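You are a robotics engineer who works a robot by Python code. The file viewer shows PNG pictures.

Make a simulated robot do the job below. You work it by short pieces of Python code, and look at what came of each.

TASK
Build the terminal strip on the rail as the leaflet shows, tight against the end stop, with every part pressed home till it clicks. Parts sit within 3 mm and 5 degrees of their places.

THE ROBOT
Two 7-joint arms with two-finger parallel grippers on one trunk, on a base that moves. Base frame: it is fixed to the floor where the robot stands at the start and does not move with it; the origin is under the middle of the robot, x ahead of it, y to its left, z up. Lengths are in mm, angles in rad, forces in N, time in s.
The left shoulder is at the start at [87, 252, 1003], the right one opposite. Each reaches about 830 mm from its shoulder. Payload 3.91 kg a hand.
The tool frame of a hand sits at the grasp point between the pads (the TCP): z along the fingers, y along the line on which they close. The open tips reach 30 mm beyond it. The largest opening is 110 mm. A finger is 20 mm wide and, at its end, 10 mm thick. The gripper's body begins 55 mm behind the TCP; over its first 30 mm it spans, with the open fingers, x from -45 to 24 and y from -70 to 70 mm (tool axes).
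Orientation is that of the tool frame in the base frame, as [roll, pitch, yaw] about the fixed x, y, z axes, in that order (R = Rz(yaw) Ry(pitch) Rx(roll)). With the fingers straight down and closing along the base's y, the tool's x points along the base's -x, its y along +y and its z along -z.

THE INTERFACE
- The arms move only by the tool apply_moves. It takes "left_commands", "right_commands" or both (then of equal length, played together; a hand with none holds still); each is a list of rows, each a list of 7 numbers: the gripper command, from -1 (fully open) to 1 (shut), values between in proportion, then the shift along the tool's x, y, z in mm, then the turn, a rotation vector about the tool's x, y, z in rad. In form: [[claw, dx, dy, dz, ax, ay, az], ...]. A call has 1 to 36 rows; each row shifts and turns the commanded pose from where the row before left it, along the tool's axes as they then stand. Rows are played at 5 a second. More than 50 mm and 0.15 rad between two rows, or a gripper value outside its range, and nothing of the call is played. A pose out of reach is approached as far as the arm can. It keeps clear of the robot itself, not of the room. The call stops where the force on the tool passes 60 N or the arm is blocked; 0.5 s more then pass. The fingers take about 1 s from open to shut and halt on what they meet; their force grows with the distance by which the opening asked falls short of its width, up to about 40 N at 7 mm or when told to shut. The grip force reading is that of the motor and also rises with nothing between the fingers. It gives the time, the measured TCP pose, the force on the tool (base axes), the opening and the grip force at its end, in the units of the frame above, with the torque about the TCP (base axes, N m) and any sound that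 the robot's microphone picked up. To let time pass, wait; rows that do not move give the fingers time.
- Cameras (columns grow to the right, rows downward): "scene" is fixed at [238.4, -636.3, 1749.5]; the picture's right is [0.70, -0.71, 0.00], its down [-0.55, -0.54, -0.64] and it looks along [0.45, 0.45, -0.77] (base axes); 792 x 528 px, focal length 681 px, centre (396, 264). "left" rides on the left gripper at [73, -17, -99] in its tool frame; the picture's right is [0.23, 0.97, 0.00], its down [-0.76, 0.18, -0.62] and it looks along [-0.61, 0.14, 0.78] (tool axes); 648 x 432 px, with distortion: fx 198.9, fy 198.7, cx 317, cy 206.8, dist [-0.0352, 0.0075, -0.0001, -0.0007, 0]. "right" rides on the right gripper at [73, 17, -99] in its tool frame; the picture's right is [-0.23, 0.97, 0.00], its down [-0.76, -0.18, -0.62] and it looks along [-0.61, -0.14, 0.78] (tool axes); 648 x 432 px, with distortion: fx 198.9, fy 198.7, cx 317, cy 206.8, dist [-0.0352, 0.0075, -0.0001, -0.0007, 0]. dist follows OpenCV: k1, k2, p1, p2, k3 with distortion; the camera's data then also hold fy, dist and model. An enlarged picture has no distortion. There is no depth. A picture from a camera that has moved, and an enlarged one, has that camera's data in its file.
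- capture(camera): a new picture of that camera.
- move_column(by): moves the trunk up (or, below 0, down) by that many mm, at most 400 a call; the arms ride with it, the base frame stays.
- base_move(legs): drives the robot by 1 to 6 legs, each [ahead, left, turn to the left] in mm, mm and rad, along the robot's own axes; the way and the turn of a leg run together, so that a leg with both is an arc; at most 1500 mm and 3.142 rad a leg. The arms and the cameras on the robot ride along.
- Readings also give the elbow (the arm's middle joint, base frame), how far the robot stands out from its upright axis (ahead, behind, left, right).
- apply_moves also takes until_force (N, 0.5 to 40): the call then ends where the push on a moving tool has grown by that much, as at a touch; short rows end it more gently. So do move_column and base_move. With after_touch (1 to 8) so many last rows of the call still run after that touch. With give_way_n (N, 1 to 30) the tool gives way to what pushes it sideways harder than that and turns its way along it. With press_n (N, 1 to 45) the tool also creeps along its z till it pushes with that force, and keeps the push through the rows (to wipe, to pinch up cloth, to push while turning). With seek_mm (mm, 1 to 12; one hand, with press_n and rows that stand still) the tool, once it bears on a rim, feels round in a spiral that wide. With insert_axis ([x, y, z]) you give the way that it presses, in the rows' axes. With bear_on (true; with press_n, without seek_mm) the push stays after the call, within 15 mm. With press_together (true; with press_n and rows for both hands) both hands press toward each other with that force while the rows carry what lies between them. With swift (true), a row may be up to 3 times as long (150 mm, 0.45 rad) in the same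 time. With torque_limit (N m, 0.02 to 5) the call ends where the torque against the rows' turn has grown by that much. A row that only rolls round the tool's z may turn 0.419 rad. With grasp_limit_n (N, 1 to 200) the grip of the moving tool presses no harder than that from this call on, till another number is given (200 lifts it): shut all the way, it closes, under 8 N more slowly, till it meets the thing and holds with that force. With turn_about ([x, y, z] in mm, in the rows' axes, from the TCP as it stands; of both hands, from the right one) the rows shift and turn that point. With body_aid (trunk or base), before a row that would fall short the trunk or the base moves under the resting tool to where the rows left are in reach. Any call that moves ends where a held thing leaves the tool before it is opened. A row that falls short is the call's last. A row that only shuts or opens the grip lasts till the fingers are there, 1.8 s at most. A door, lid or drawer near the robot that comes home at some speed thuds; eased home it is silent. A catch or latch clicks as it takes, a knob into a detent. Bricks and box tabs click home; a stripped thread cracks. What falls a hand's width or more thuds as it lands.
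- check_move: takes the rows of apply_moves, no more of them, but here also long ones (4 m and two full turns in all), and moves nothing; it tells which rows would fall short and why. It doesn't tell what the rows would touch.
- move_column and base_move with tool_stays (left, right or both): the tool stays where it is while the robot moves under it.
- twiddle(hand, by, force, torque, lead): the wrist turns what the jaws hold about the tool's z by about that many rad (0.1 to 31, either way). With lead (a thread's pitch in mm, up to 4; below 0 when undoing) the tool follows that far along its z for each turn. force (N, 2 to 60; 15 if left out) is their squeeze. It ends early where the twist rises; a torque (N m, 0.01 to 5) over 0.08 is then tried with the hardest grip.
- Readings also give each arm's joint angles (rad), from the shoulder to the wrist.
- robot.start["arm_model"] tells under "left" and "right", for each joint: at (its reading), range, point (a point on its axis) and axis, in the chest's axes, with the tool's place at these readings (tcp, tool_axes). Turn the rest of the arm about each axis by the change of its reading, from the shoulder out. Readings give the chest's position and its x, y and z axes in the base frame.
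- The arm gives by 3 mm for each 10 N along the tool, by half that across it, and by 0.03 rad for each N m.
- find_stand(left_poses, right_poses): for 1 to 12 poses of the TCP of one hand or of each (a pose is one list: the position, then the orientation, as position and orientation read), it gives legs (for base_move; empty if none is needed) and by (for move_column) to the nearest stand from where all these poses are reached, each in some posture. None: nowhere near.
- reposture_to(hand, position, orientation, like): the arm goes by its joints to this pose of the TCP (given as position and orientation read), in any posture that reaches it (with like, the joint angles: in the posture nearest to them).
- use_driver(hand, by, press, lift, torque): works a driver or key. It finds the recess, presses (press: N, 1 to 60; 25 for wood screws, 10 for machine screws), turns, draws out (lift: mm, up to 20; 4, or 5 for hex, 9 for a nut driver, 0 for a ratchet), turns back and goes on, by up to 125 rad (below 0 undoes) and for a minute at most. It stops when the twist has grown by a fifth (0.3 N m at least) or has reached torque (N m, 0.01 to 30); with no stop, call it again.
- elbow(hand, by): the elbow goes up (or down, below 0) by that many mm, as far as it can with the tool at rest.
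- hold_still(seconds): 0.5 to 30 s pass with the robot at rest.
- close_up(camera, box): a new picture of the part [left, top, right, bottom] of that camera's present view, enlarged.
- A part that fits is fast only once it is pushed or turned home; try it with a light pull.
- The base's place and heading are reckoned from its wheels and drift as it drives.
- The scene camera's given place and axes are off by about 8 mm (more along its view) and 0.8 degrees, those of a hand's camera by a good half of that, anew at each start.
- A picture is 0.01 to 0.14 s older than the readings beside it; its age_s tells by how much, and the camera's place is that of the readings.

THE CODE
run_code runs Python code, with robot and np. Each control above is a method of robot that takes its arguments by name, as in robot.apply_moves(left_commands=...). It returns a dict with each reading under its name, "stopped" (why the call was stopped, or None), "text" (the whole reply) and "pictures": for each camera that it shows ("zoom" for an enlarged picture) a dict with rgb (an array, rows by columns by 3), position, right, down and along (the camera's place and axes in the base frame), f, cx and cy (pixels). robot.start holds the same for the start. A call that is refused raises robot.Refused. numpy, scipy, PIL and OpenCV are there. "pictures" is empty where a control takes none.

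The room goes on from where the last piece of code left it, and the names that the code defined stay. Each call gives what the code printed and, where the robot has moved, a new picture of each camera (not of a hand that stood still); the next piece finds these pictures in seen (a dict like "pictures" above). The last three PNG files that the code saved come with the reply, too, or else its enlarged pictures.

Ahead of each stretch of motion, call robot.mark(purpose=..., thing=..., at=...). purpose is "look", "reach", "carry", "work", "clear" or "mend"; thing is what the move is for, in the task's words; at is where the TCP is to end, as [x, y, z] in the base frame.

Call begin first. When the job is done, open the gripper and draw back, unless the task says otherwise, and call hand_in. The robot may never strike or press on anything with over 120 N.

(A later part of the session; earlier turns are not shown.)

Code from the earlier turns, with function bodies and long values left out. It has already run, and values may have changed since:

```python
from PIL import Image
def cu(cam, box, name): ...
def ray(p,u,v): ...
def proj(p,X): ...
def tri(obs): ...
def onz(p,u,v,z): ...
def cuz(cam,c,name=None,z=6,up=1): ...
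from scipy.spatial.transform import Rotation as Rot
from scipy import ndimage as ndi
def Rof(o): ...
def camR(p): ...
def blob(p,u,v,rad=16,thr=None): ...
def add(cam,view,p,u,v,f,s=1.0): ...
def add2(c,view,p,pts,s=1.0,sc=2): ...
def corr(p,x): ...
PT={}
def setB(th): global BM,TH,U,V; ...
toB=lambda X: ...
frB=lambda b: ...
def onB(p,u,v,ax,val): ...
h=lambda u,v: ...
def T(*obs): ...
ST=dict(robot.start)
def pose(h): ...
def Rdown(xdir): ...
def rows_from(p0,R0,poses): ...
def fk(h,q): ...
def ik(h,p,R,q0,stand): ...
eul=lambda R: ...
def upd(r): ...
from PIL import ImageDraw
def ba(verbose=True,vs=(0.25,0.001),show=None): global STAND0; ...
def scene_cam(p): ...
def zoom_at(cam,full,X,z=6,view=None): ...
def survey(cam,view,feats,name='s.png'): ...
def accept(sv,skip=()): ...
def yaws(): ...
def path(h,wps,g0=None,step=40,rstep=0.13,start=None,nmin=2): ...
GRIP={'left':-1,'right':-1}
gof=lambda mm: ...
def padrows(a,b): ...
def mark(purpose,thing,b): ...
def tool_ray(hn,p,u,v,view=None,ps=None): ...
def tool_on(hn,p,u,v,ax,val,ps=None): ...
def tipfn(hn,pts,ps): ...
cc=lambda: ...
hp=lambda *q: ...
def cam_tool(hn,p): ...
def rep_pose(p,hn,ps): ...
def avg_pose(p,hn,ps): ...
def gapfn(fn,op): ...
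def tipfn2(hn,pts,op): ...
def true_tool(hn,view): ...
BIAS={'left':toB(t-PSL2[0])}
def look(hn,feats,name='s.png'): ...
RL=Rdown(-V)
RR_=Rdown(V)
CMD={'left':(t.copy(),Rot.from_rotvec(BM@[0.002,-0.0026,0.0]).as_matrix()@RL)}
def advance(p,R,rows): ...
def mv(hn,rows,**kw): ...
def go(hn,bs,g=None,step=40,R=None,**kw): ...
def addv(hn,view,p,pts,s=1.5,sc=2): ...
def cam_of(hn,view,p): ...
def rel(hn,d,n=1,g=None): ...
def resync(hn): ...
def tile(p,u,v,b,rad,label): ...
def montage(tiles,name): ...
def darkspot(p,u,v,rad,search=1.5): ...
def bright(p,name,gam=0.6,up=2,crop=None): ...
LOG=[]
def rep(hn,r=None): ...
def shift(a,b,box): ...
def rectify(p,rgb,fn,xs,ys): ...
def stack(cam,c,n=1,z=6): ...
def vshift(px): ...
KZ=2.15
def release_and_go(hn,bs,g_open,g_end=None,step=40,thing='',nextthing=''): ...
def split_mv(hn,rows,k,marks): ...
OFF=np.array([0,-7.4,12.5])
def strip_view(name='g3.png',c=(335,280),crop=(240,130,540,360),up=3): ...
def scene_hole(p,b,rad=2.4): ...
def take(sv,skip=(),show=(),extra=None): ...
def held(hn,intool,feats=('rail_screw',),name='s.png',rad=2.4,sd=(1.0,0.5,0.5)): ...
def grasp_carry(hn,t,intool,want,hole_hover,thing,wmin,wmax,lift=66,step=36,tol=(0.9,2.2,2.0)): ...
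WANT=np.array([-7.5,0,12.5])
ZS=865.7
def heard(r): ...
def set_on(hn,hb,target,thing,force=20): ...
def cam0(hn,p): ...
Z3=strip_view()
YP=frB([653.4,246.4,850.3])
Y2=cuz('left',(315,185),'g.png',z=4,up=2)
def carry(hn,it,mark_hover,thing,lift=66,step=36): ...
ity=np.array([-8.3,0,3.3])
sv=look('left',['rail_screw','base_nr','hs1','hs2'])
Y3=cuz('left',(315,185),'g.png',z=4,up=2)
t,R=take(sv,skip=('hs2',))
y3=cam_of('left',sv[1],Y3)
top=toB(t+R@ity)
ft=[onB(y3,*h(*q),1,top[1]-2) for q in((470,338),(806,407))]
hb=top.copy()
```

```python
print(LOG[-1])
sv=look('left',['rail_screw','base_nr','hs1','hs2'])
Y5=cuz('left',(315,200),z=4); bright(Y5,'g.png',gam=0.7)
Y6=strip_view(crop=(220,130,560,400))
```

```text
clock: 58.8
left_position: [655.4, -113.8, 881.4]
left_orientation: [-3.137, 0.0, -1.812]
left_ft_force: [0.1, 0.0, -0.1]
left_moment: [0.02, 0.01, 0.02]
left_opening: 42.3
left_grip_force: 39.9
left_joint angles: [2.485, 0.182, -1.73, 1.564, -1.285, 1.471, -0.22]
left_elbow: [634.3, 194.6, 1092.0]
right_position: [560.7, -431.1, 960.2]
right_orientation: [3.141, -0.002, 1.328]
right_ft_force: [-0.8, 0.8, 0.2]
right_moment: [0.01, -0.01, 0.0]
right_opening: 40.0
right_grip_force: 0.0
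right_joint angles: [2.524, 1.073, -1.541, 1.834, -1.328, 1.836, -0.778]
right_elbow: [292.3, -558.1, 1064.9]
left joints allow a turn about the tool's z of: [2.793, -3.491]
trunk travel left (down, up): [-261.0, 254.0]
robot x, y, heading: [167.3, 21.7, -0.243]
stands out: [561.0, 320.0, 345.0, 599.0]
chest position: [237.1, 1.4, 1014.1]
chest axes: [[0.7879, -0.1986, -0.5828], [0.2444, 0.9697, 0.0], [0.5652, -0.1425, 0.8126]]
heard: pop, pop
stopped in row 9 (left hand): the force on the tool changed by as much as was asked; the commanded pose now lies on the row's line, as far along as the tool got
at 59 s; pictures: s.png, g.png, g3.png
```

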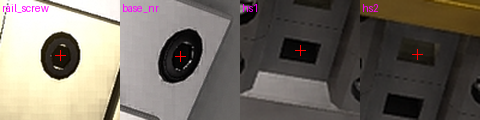

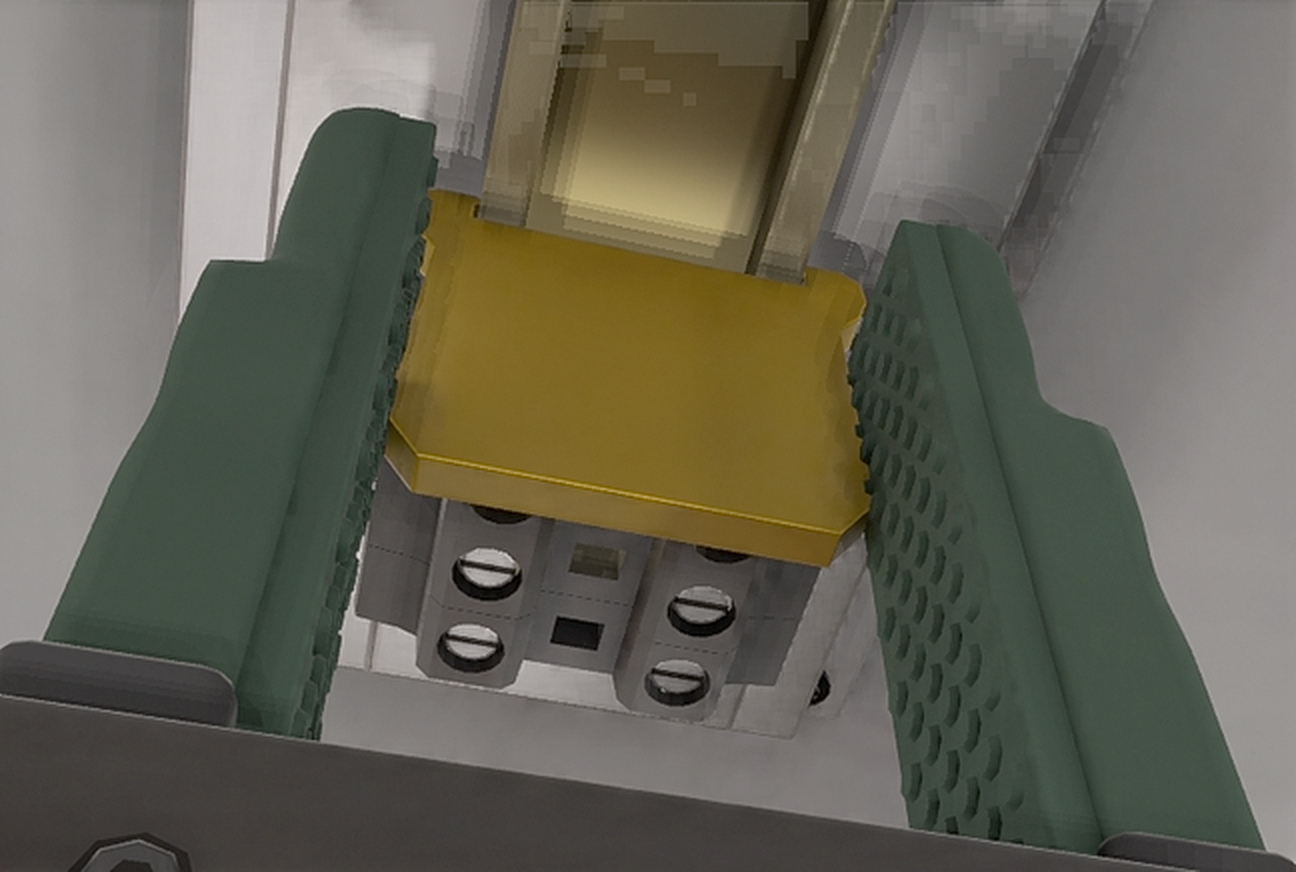

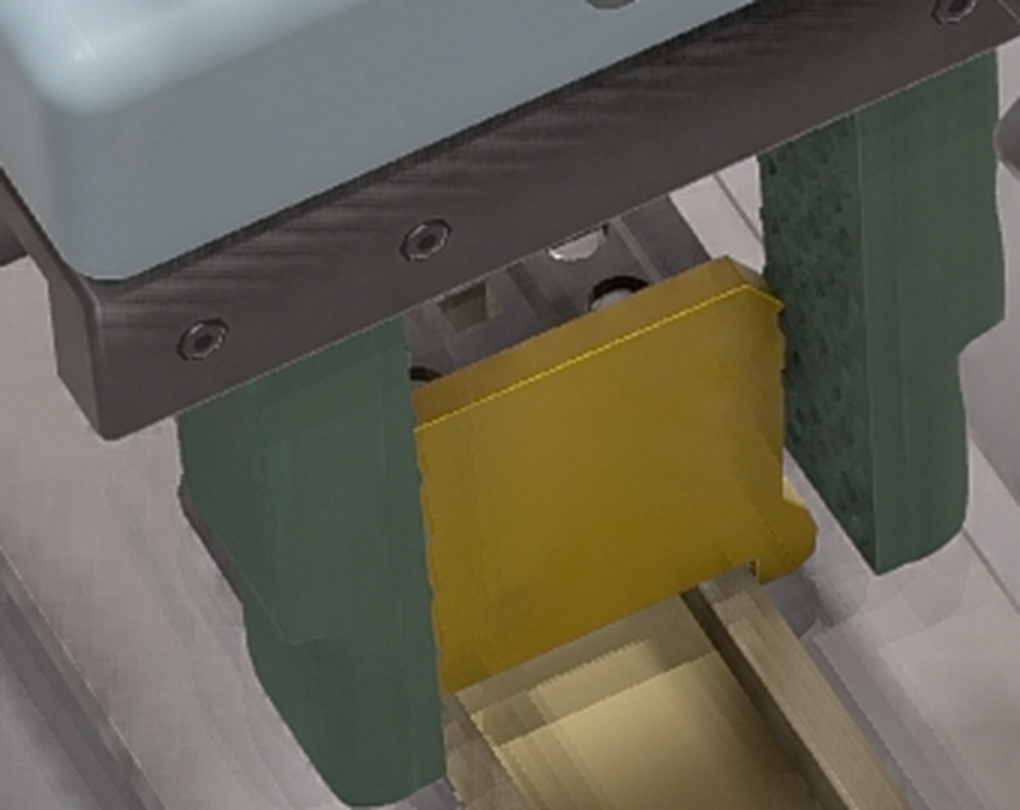

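```python
t,R=take(sv,skip=('hs2',))
y5=cam_of('left',sv[1],Y5); top=toB(t+R@ity); print('plate top',top.round(1))
xs=np.arange(638,690,0.05); ys=np.arange(94,56,-0.05)
ims=[rectify(c,p['rgb'],lambda X,Y:(X,Y,X*0+870.3),xs,ys) for c,p in((y3,Y3),(y5,Y5))]
im=np.vstack(ims); im=np.clip((im/255.)**0.6*290,0,255).astype('uint8'); Image.fromarray(im).resize((780,1140)).save('g.png')
def screws(c,p,guess):
    out=[]
    for b in guess:
        X=frB(b); u,v=proj(c,X)[0]; rr=3.6*c['f']/((X-c['position'])@c['along']); R_=int(rr*1.3)
        g=p['rgb'].astype(float).mean(2)[int(v)-R_:int(v)+R_+1,int(u)-R_:int(u)+R_+1]
        m=ndi.binary_fill_holes(ndi.binary_closing(g>0.5*(np.percentile(g,30)+np.percentile(g,95)),iterations=3)); lab,n=ndi.label(m); k=np.bincount(lab[lab>0]).argmax()
        yy,xx=np.nonzero(lab==k); out.append(onB(c,xx.mean()+int(u)-R_,yy.mean()+int(v)-R_,2,870.3)[:2].round(2))
    return out
G=[[u,v,870.3] for v in(85.5,75.3) for u in(653,674)]
print('before',screws(y3,Y3,G)); print('after ',screws(y5,Y5,G))
a=np.hstack([np.array(Image.fromarray(p['rgb']).crop((380,180,470,250)).resize((540,420),Image.BICUBIC)) for p in(Z3,Y6)])
Image.fromarray(np.clip((a/255.)**0.7*280,0,255).astype('uint8')).save('g3.png')
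```

```text
left18 true [663.9  50.4 880.5] bias [ 0.6 -0.1 -0.9] rot [-0.0012 -0.0034  0.0056] max res 0.5
plate top [663.9  58.7 877.2]
before [array([653.53,  84.2 ]), array([674.23,  84.13]), array([653.35,  74.11]), array([674.24,  74.02])]
after  [array([653.51,  84.28]), array([674.06,  84.3 ]), array([653.46,  74.34]), array([674.06,  74.39])]
at 59 s; pictures: g.png, g3.png
```

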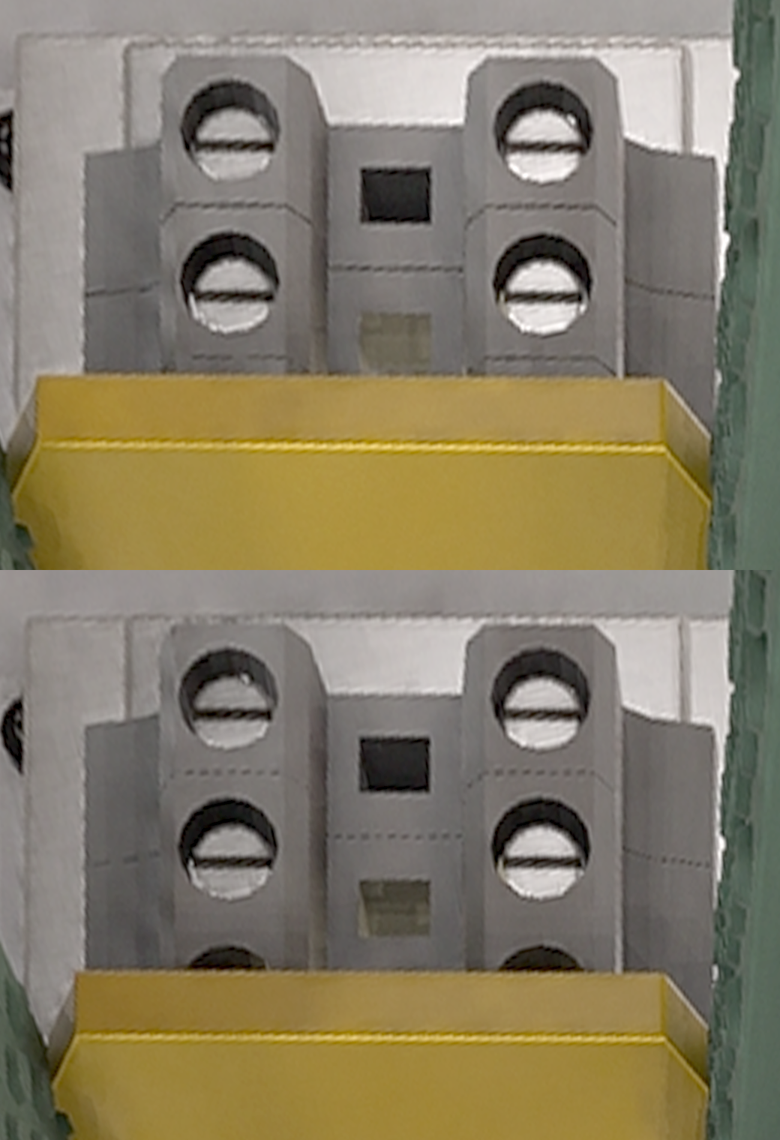

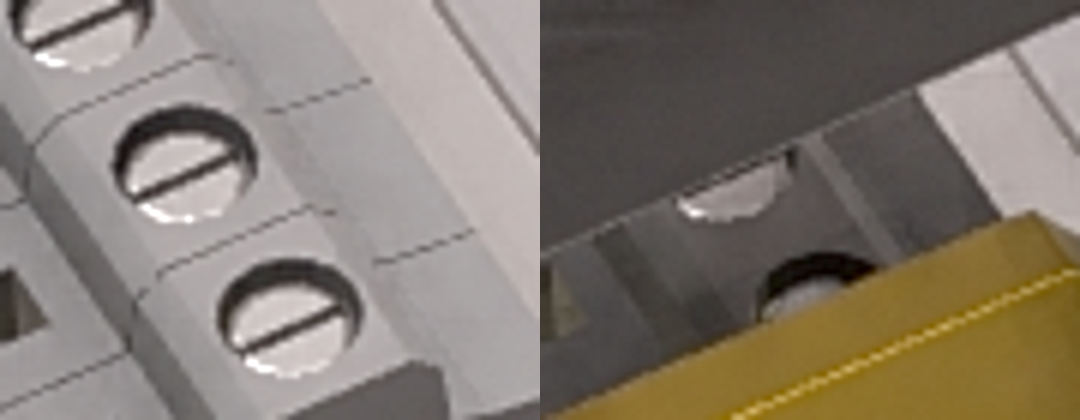

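```python
CMD['left']=(t.copy(),CMD['left'][1]); b0=toB(t)
tgt=np.array([663.5,70.6-8.3,920.5])
mark('mend','grey terminal blocks',tgt-[0,0,5])
r=mv('left',rel('left',[-0.2,-1.5,0.5],1))
r=go('left',[[663.6,b0[1]-1.8,916],[663.5,b0[1]+3,923],tgt+[0,-2,2],tgt],step=16)
sv=look('left',['rail_screw','base_nr','hs1']); t,R=take(sv,skip=('hs1',)); print('plate top',toB(t+R@ity).round(1))
Y7=cuz('left',(315,185),z=4); bright(Y7,'g.png',gam=0.7)
```

```text
left B [664.8  48.1 880.4] rot [ 0.001  -0.0046  0.0066] F(u,v,z) [ 0.2  0.4 -1. ] M [0.01 0.   0.05] open 42.3 grip 39.6 t 59.5
left B [664.3  61.  921.1] rot [ 0.     -0.0046  0.0066] F(u,v,z) [-0.2  0.1 -0.1] M [ 0.02 -0.01  0.01] open 42.3 grip 39.7 t 60.7
left19 true [663.6  61.7 920.7] bias [-0.8  0.6 -0.4] rot [-0.0007 -0.0041  0.0046] max res 0.9
plate top [663.5  70.  917.4]
at 61 s; pictures: scene, left, s.png, g.png
```

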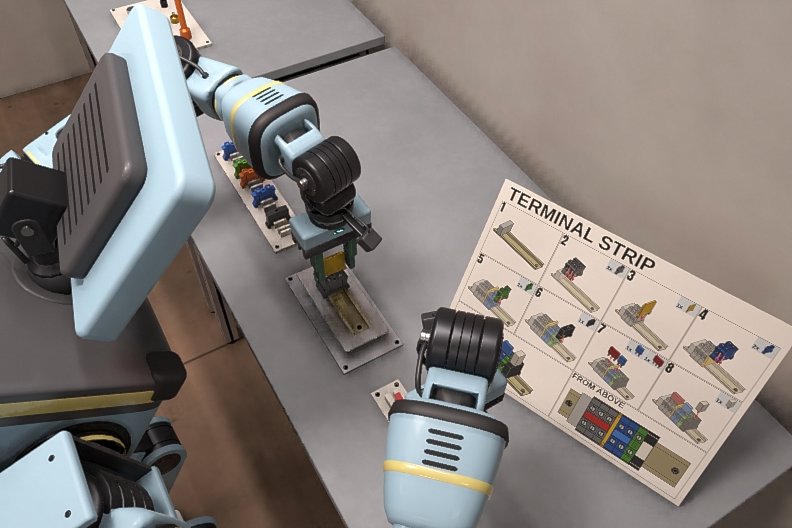

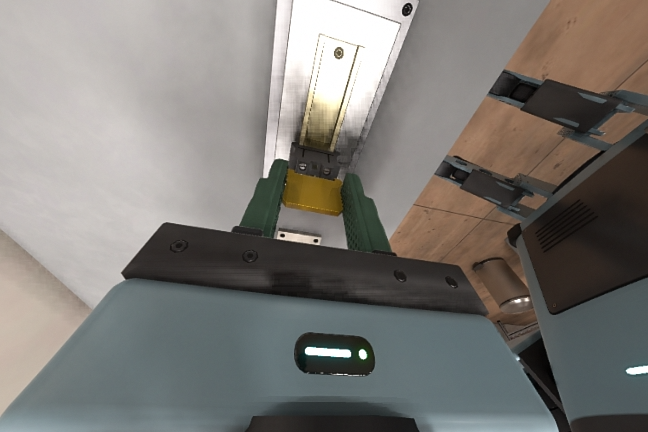

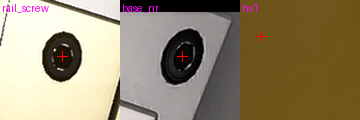

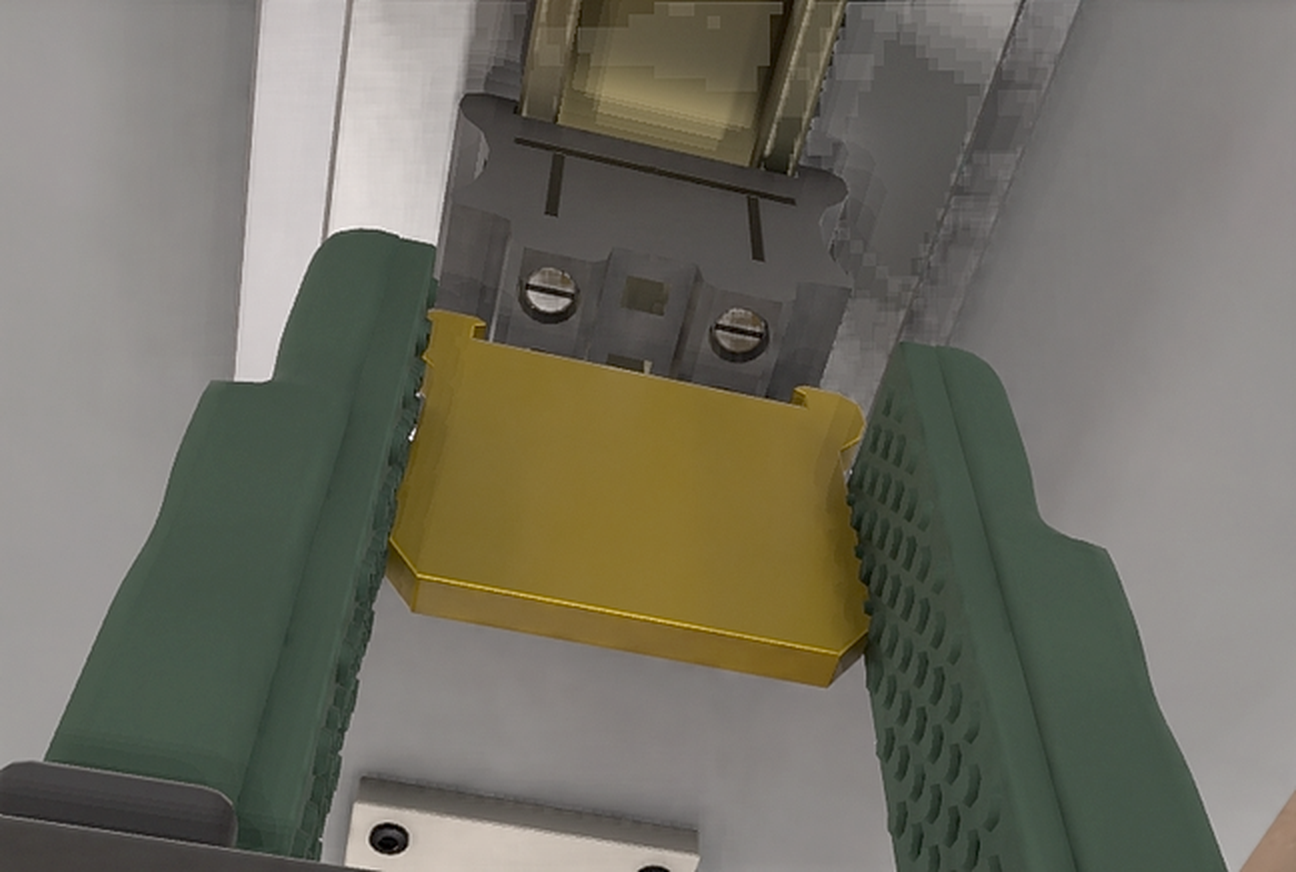

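```python
CMD['left']=(t.copy(),CMD['left'][1])
r=mv('left',rel('left',[0,0.5,-1],1)+rel('left',[0,0.2,0],2)+rel('left',[0,0,0],4),press_n=20)
Y8=cuz('left',(315,185),z=4); bright(Y8,'g.png',gam=0.7)
```

```text
left B [663.9  63.2 913. ] rot [ 0.     -0.0116  0.0066] F(u,v,z) [ 1.2 -0.8 19.3] M [ 0.14  0.03 -0.01] open 42.2 grip 39.7 t 62.3
  > left_mean force: [1.34, -1.17, 20.16]
  > right_mean force: [0.11, -0.04, 0.16]
  > heard: snap, snap
at 62 s; pictures: scene, left, g.png
```

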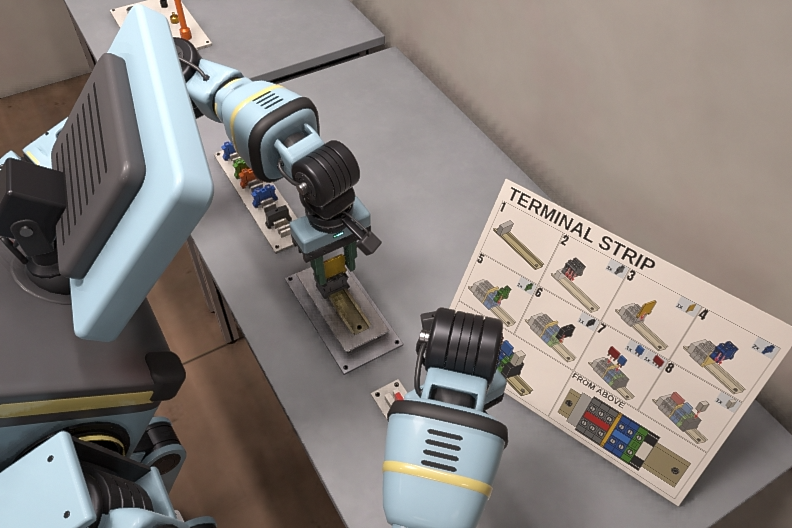

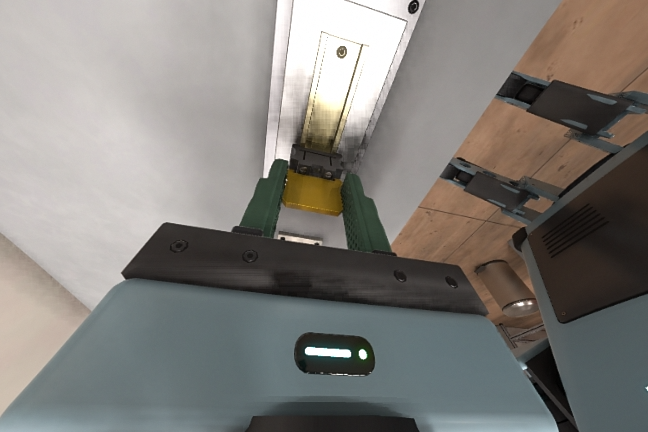

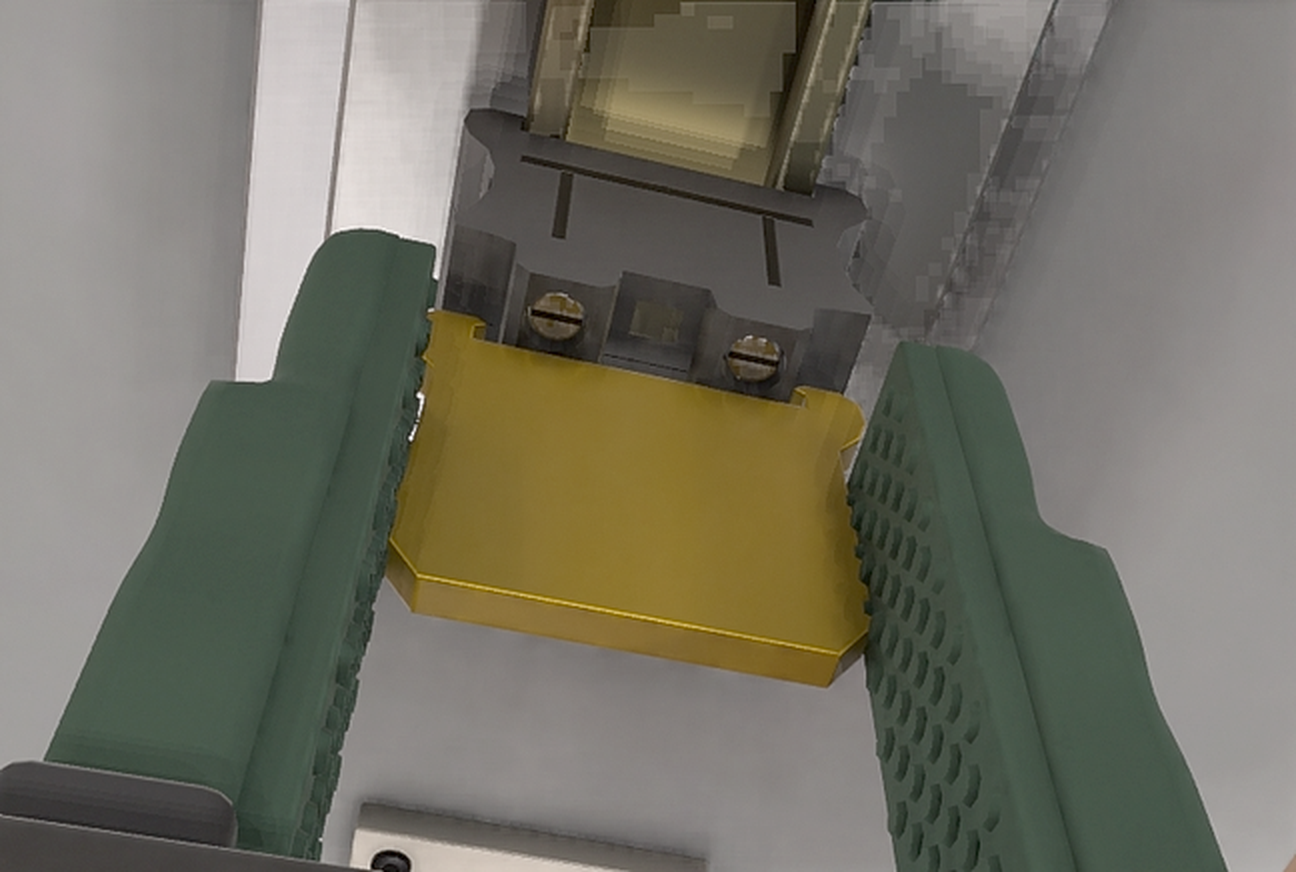

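```python
def snapped(r): return 'heard' in r['text'] and 'snap' in r['text'].split('heard')[1].split('\n')[0]
def popped(r): return 'heard' in r['text'] and 'pop' in r['text'].split('heard')[1].split('\n')[0]
heard=snapped
b=toB(CMD['left'][0]); b[2]=912.6-19.5/KZ; CMD['left']=(frB(b),CMD['left'][1])
hover=np.array([663.5,57.9-2.8,876.1+7.5])-toB(RL@ity)
mark('carry','yellow partition plate',hover)
rows=rel('left',[0,-0.5,11],1); st=advance(*CMD['left'],rows)
rows+=path('left',[(frB(x),RL,1) for x in([663.5,b[1]-2,921],[663.5,hover[1]+3,921],[663.5,hover[1],912],hover)],step=16,start=st)
r=mv('left',rows)
sv=look('left',['rail_screw','base_nr','hs1']); t,R=take(sv); top=toB(t+R@ity); print('plate top',top.round(1))
Y9=cuz('left',(315,185),z=4); y9=cam_of('left',sv[1],Y9)
print('seat corners',np.round([onB(y9,*h(*q),1,top[1]-2) for q in((470,338),(806,407))],1))
bright(Y9,'g.png',gam=0.7)
```

```text
left B [664.2  46.3 888.4] rot [ 0.002  -0.0036  0.0086] F(u,v,z) [ 0.2 -0.4  0.1] M [ 0.01 -0.01  0.01] open 42.4 grip 39.7 t 63.9
left20 true [663.6  46.9 886.9] bias [-0.7  0.6 -1.5] rot [-0.0024 -0.003   0.0062] max res 1.0
plate top [663.5  55.2 883.6]
seat corners [[681.3  53.2 844.3]
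 [645.5  53.2 844.3]]
at 64 s; pictures: scene, left, s.png, g.png
```

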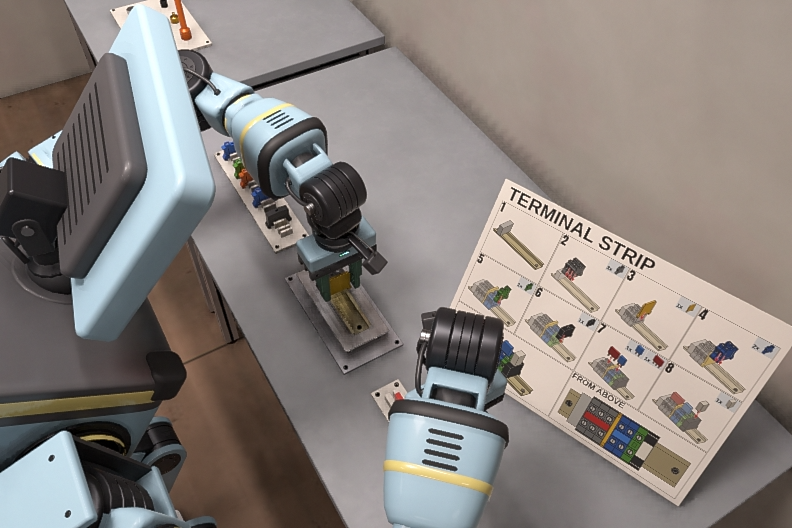

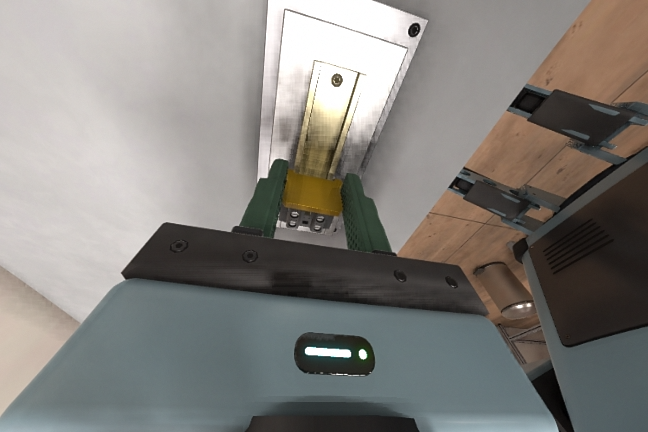

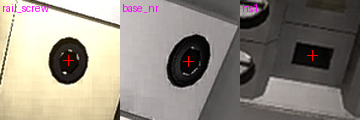

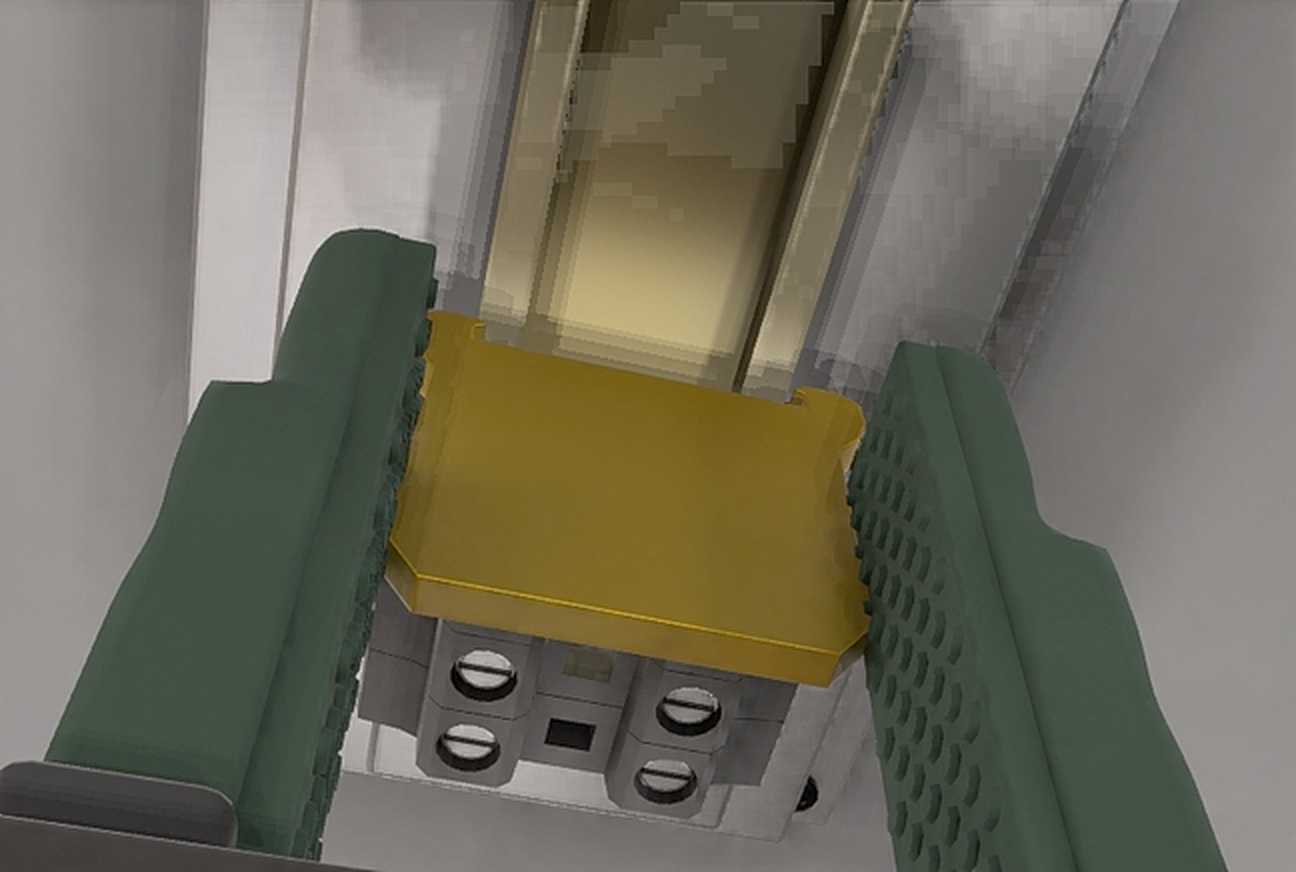

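```python
def addrot(hn,rows,rv):
    """spread a small turn (bench axes) over the rows"""
    w=CMD[hn][1].T@frB(rv)/len(rows)
    return [r_[:4]+[float(x) for x in w] for r_ in rows]
def set_on(hn,hb,target,thing,force=12,rot=None):
    d=np.array(target)-hb; z0=pose(hn)[0][2]
    mark('carry',thing,toB(pose(hn)[0])+d)
    first=rel(hn,[d[0],(d[1]-1.0)*0.6,-2.5],1)
    if rot is not None: first=addrot(hn,first,rot)
    rows=first+rel(hn,[0,(d[1]-1.0)*0.4,d[2]+2.5+1.2],3)+rel(hn,[0,2.4,0],10)
    r=mv(hn,rows,until_force=1.3)
    if r['stopped']: resync(hn)
    if popped(r): return False
    if snapped(r): return True
    low=pose(hn)[0][2]-(z0+d[2])
    early=r['stopped'] and int(r['stopped'].split('row ')[1].split(' ')[0])<=5
    if low>3.0 or early or not r['stopped']: print('check first; above seat by',low.round(1)); return False
    mark('work',thing,toB(pose(hn)[0])-[0,0,max(low,0)])
    r=mv(hn,rel(hn,[0,0.15,0],1)+rel(hn,[0,0,0],4),press_n=force)
    return snapped(r) and not popped(r)
hb=top.copy(); hb[0]=663.45
ok=set_on('left',hb,[663.5,58.1,876.1],'yellow partition plate',rot=[0,0,-0.005]); print(ok)
```

```text
left B [664.8  49.7 880.2] rot [-0.     -0.0046 -0.0024] F(u,v,z) [ 0.2 -0.6  0. ] M [-0.04  0.02  0.01] open 42.4 grip 39.7 t 66.5
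  > stopped in row 11 (left hand): the force on the tool changed by as much as was asked; the commanded pose now lies on the row's line, as far along as the tool got
left B [664.1  49.4 878.1] rot [ 0.002  -0.0086 -0.0024] F(u,v,z) [-0.7  1.1 12.7] M [ 0.1  -0.03 -0.02] open 42.6 grip 40.1 t 67.7
  > left_mean force: [-0.3, 1.24, 12.89]
  > right_mean force: [-0.19, 0.07, -0.42]
  > heard: snap
True
at 68 s; pictures: scene, left
```

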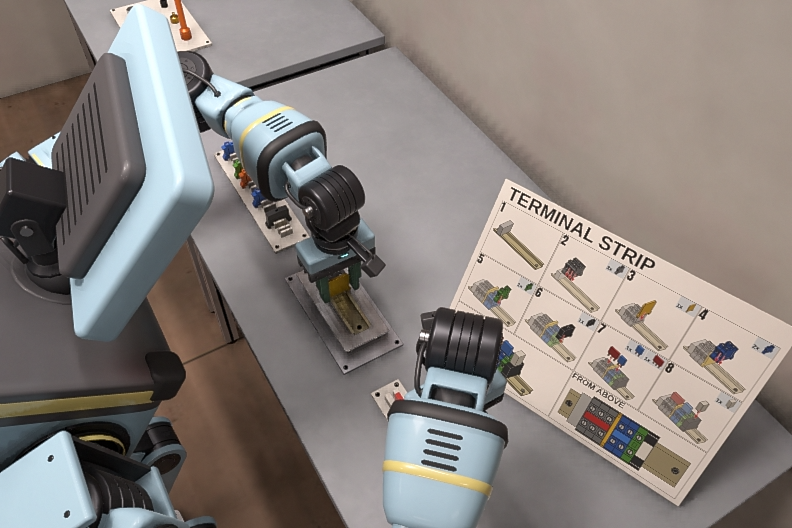

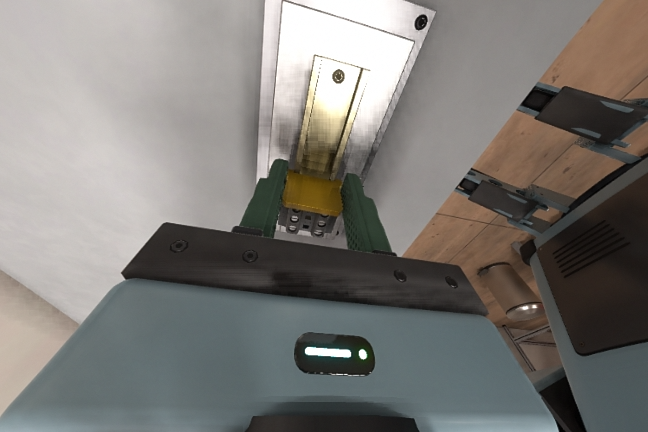

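```python
def release_rows(hn,bs,g_open,g_end=None,step=40,up=30):
    p,R=pose(hn); F_=toB(ST[hn+'_ft_force']); t=p+frB(BIAS[hn]); dz=max(F_[2],0)/KZ
    CMD[hn]=(t-frB([0,F_[1]/4,dz]),CMD[hn][1]); b=toB(t)
    rows=rel(hn,[0,0,0.8*dz],1)+[[g_open,0,0,0,0,0,0]]
    st=advance(*CMD[hn],rows); Rn=RL if hn=='left' else RR_
    rows2=path(hn,[(frB(b+[0,0,up]),Rn,g_open)]+[(frB(x),Rn,g_open if g_end is None else g_end) for x in bs],g0=g_open,step=step,start=st)
    return rows,rows2,b
def to_next(hn,g,done,nxt,g_open,g_end=None,zt=920,up=30):
    b=toB(pose(hn)[0]); s=np.sign(g[1]-b[1])
    rows,rows2,b=release_rows(hn,[[b[0]-1,b[1]+s*30,zt+1],[g[0]+1,g[1]-s*30,zt-3],g+[0,0,32],g],g_open,g_end,up=up)
    mark('clear',done,b); r=mv(hn,rows)
    if popped(r): print('POP on release'); return False
    mark('reach',nxt,g); r=mv(hn,rows2); return not popped(r)
BIAS['left']=np.array([-0.4,-0.1,-0.5])
g=toB(PT['h3'])+OFF
ok=to_next('left',g,'yellow partition plate','first blue terminal block',gof(62))
sv=look('left',['tray_nr','tray_fr','h1','h3','h5']); t,R=take(sv,skip=('h1','h5'),show=['h3'])
Z4=strip_view(crop=(240,130,560,400))
```

```text
left B [663.4  49.7 878.6] rot [-0.002   0.0006 -0.0024] F(u,v,z) [0.3 0.9 0.2] M [0.02 0.   0.03] open 62.3 grip 0.1 t 68.4
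left B [654.1 330.  853.9] rot [-0.002   0.0036 -0.0044] F(u,v,z) [-0.1  0.1  0. ] M [-0.    0.02 -0.04] open 62.3 grip 0.1 t 71.0
left21 true [653.1 329.3 853.8] bias [-1.  -0.8 -0.1] rot [-0.0024  0.0028 -0.0039] max res 0.6
   h3 [653.6 336.3 839.9] in tool [-7.  -0.5 13.9]
at 71 s; pictures: scene, left, s.png, g3.png
```

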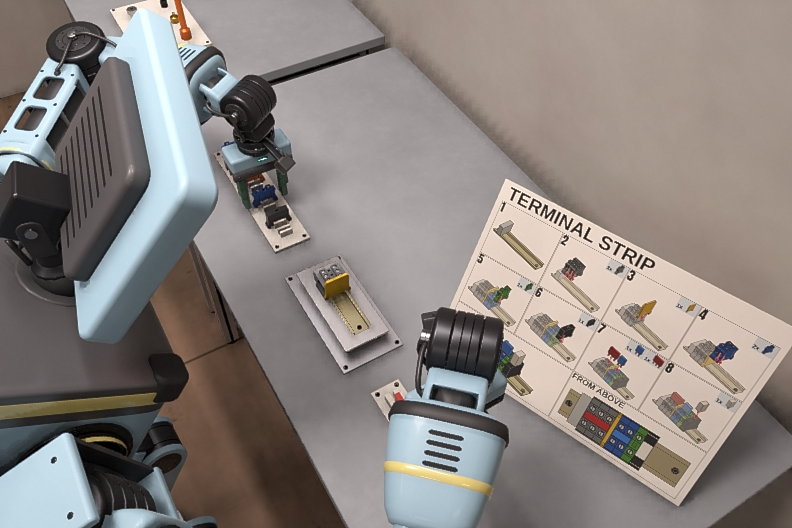

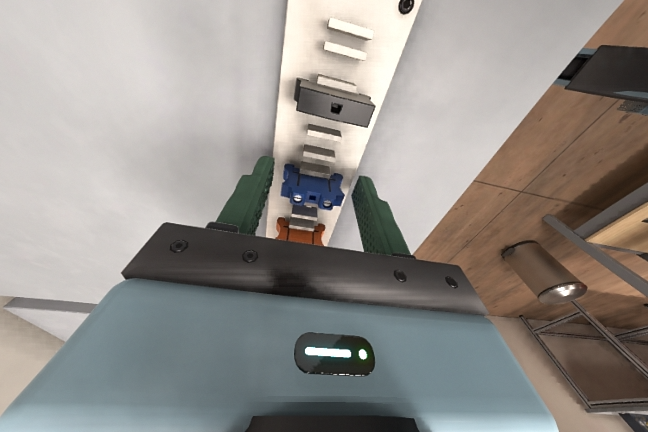

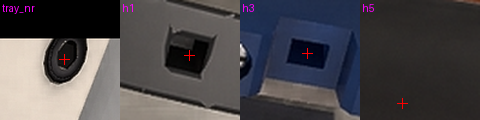

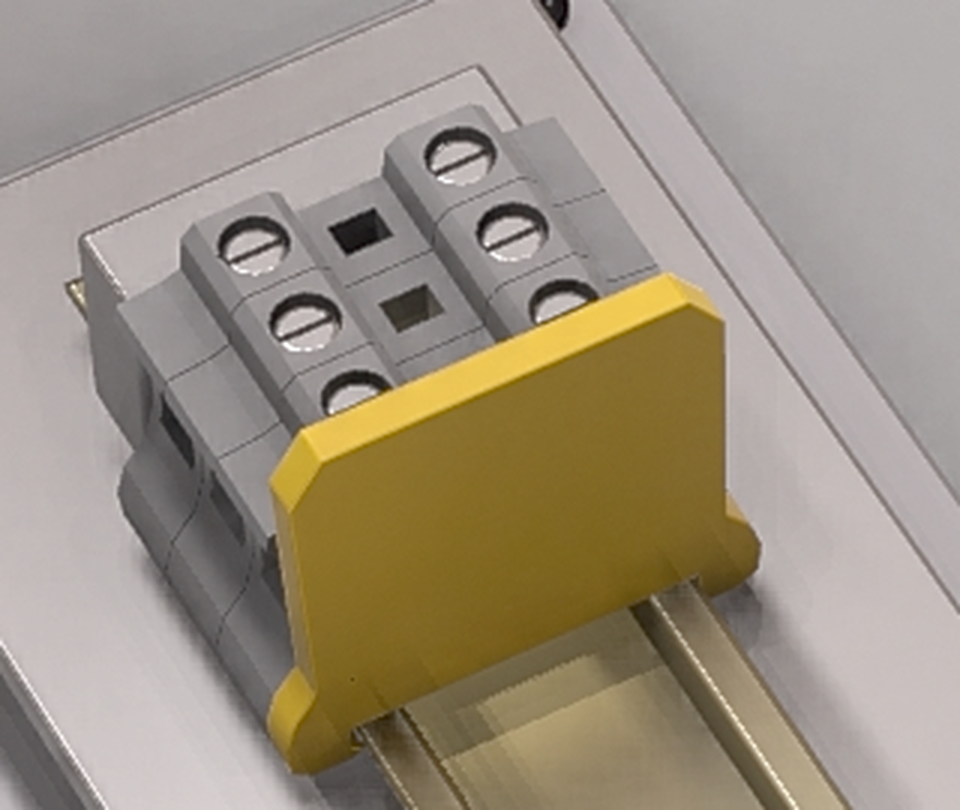

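```python
def grasp_carry(hn,t,intool,want,mark_hover,thing,wmin,wmax,tol=(1.1,2.2,2.2)):
    R=CMD[hn][1]; e=np.array(intool)-want; rows=[]
    CMD[hn]=(0.5*(CMD[hn][0]+t),R); it=np.array([intool[0],0,intool[2]])
    if (np.abs(e)>tol).any():
        c=np.sign(e)*np.maximum(np.abs(e)-0.5,0); rows=[[GRIP[hn]]+[float(x) for x in c]+[0,0,0]]; it=np.array(intool)-c-0.4*np.sign(c); it[1]=0
    mark('reach',thing,toB(t))
    r=mv(hn,rows+[[1,0,0,0,0,0,0]])
    if not(wmin<ST[hn+'_opening']<wmax): print('unexpected opening'); return None
    carry(hn,it,mark_hover,thing); return it
def rot_err(hn,R):
    return BM.T@Rot.from_matrix(R@(RL if hn=='left' else RR_).T).as_rotvec()
it=grasp_carry('left',t,R.T@(PT['h3']-t),WANT,[663.5,50.7-3.2,ZS+8],'first blue terminal block',37,44)
if it is not None: hb,t,R=held('left',it,feats=('rail_screw','base_nr'))
```

```text
left B [654.  330.  854.1] rot [-0.002   0.0016  0.0066] F(u,v,z) [ 0.1 -0.3  0.2] M [-0.    0.01 -0.04] open 40.3 grip 39.6 t 71.8
  > left_mean force: [-0.03, 0.24, -0.18]
  > right_mean force: [0.24, -0.1, -0.32]
left B [664.6  42.  889.4] rot [-0.002   0.0016  0.0066] F(u,v,z) [-1.  -0.9  0.2] M [0.01 0.01 0.02] open 40.4 grip 40.0 t 74.7
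left22 true [664.4  41.6 888.3] bias [-0.2 -0.4 -1.1] rot [-0.0028  0.0012  0.0059] max res 0.7
   held point [664.5  48.1 874.6] in tool [-6.6 -0.1 13.7]
at 75 s; pictures: scene, left, s.png
```

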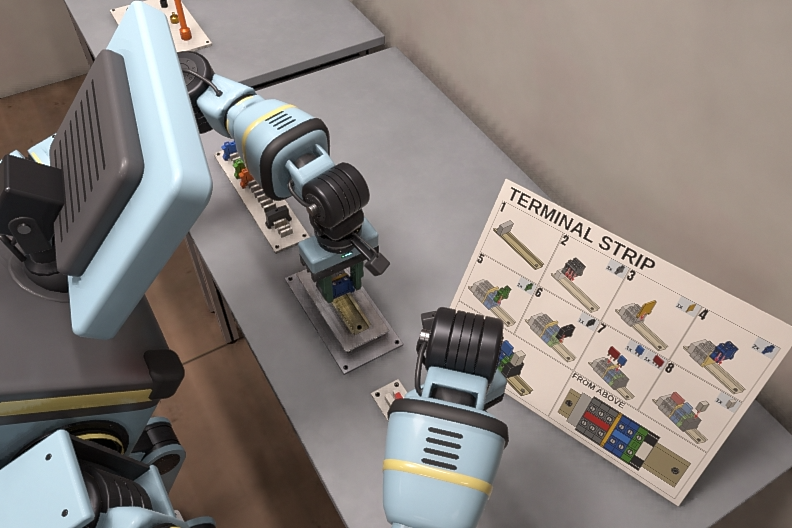

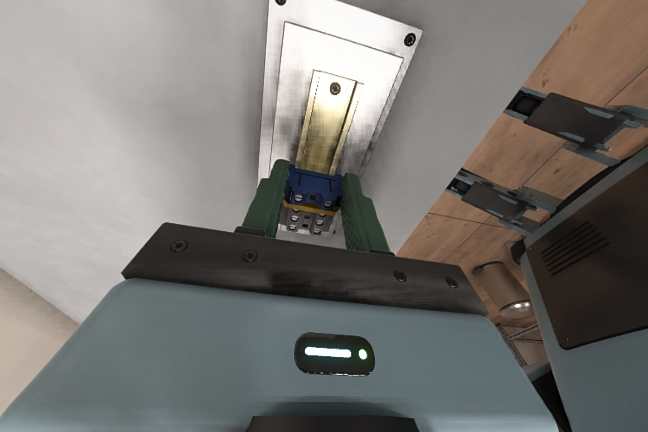

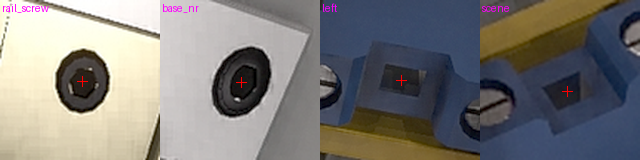

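```python
ok=set_on('left',hb,[663.6,50.7,ZS],'first blue terminal block',rot=[0,0,-0.003]); print(ok)
```

```text
left B [663.2  43.6 882. ] rot [-0.002   0.0026 -0.0024] F(u,v,z) [-0.1  0.6 -0.3] M [ 0.01 -0.02  0.01] open 40.4 grip 39.7 t 77.6
check first; above seat by 1.5
False
at 78 s; pictures: scene, left
```

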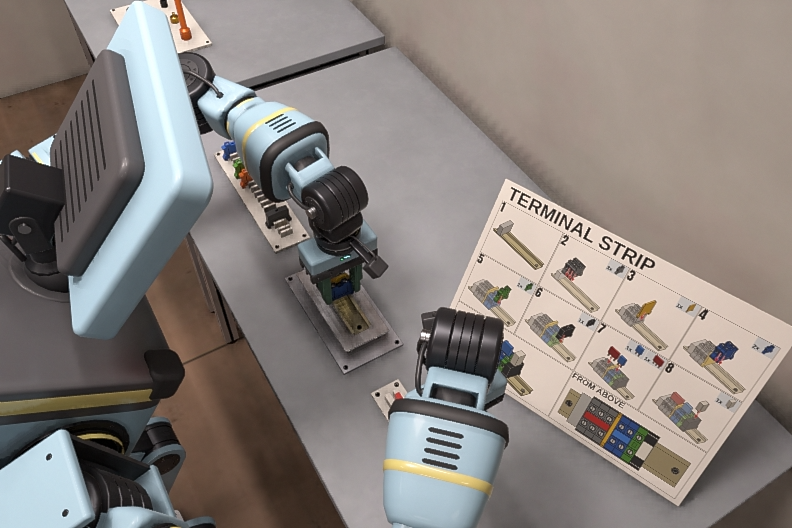

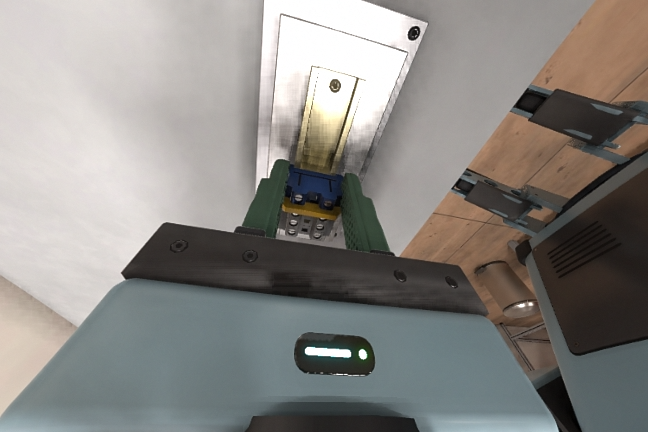

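```python
hb,t,R=held('left',[-6.7,0,13.7],feats=('rail_screw','base_nr','base_fr'))
def creep_press(hn,thing,dist,force=12):
    n=int(np.ceil(dist/0.24)); mark('work',thing,toB(pose(hn)[0])+[0,dist-1.5,-1.5])
    r=mv(hn,rel(hn,[0,dist,0],n),until_force=1.3)
    if r['stopped']: resync(hn)
    if popped(r) or not r['stopped']: return False
    if snapped(r): return True
    r=mv(hn,rel(hn,[0,0.15,0],1)+rel(hn,[0,0,0],4),press_n=force)
    return snapped(r) and not popped(r)
```

```text
left23 true [663.   44.2 880.3] bias [-0.2  0.6 -1.7] rot [-0.0018  0.0022 -0.0027] max res 3.5
   held point [663.8  54.4 865.8] in tool [-10.2  -0.9  14.6]
at 78 s; pictures: s.png
```

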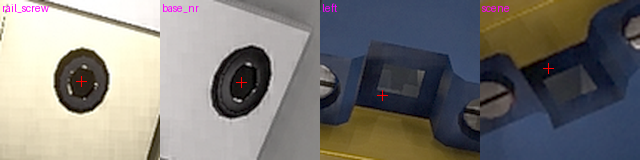

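```python
sv=look('left',['rail_screw','base_nr','hs1','hs2']); t,R=take(sv,skip=('hs2',)); print('hole',toB(t+R@[-6.7,-0.1,13.7]).round(1))
Z5=cuz('scene',(340,290),z=6); z5=scene_cam(Z5); b5=cuz('left',(315,190),z=5); c5=cam_of('left',sv[1],b5)
xs=np.arange(638,690,0.06); ys=np.arange(62,38,-0.06)
ims=[rectify(c,p['rgb'],lambda X,Y:(X,Y,X*0+867.0),xs,ys) for c,p in((z5,Z5),(c5,b5))]
im=np.vstack(ims); im=np.clip((im/255.)**0.55*300,0,255).astype('uint8'); I=Image.fromarray(im); dr=ImageDraw.Draw(I)
for k in range(2):
    for z in range(40,62,2):
        y=k*len(ys)+(62-z)/0.06; dr.text((18,y-5),str(z),fill=(255,0,0))
        for x in range(0,870,85): dr.line([x,y,x+6,y],fill=(255,0,0))
I.save('g.png')
```

```text
left24 true [663.6  44.  880.8] bias [ 0.4  0.4 -1.2] rot [-0.0016  0.0025 -0.0037] max res 0.9
hole [663.7  50.7 867.1]
at 78 s; pictures: s.png, g.png
```

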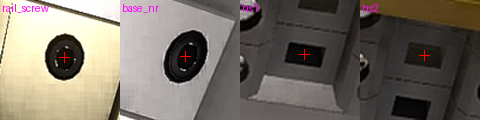

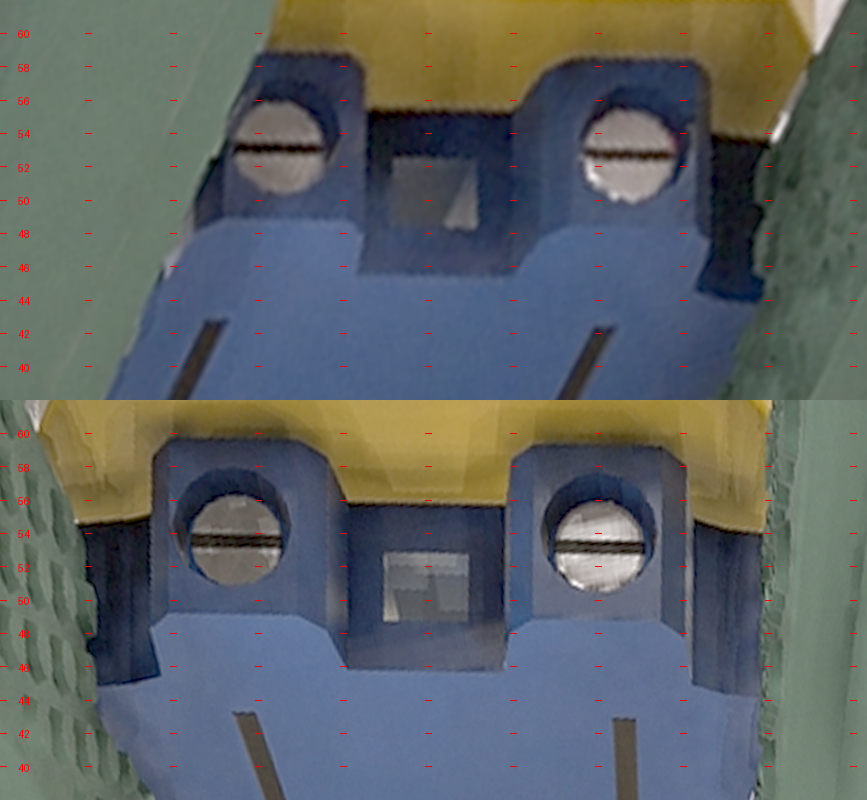

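```python
mark('work','first blue terminal block',toB(t)-[0,0,1.4])
r=mv('left',rel('left',[0,0.1,0],1)+rel('left',[0,0,0],4),press_n=12)
```

```text
left B [663.6  45.8 879.3] rot [-0.005  -0.0066 -0.0014] F(u,v,z) [-0.4  3.  12.8] M [ 0.01 -0.09  0.03] open 40.4 grip 39.7 t 78.8
  > left_mean force: [0.2, 2.69, 11.56]
  > right_mean force: [-0.22, -0.09, 0.1]
  > heard: snap
at 79 s; pictures: scene
```

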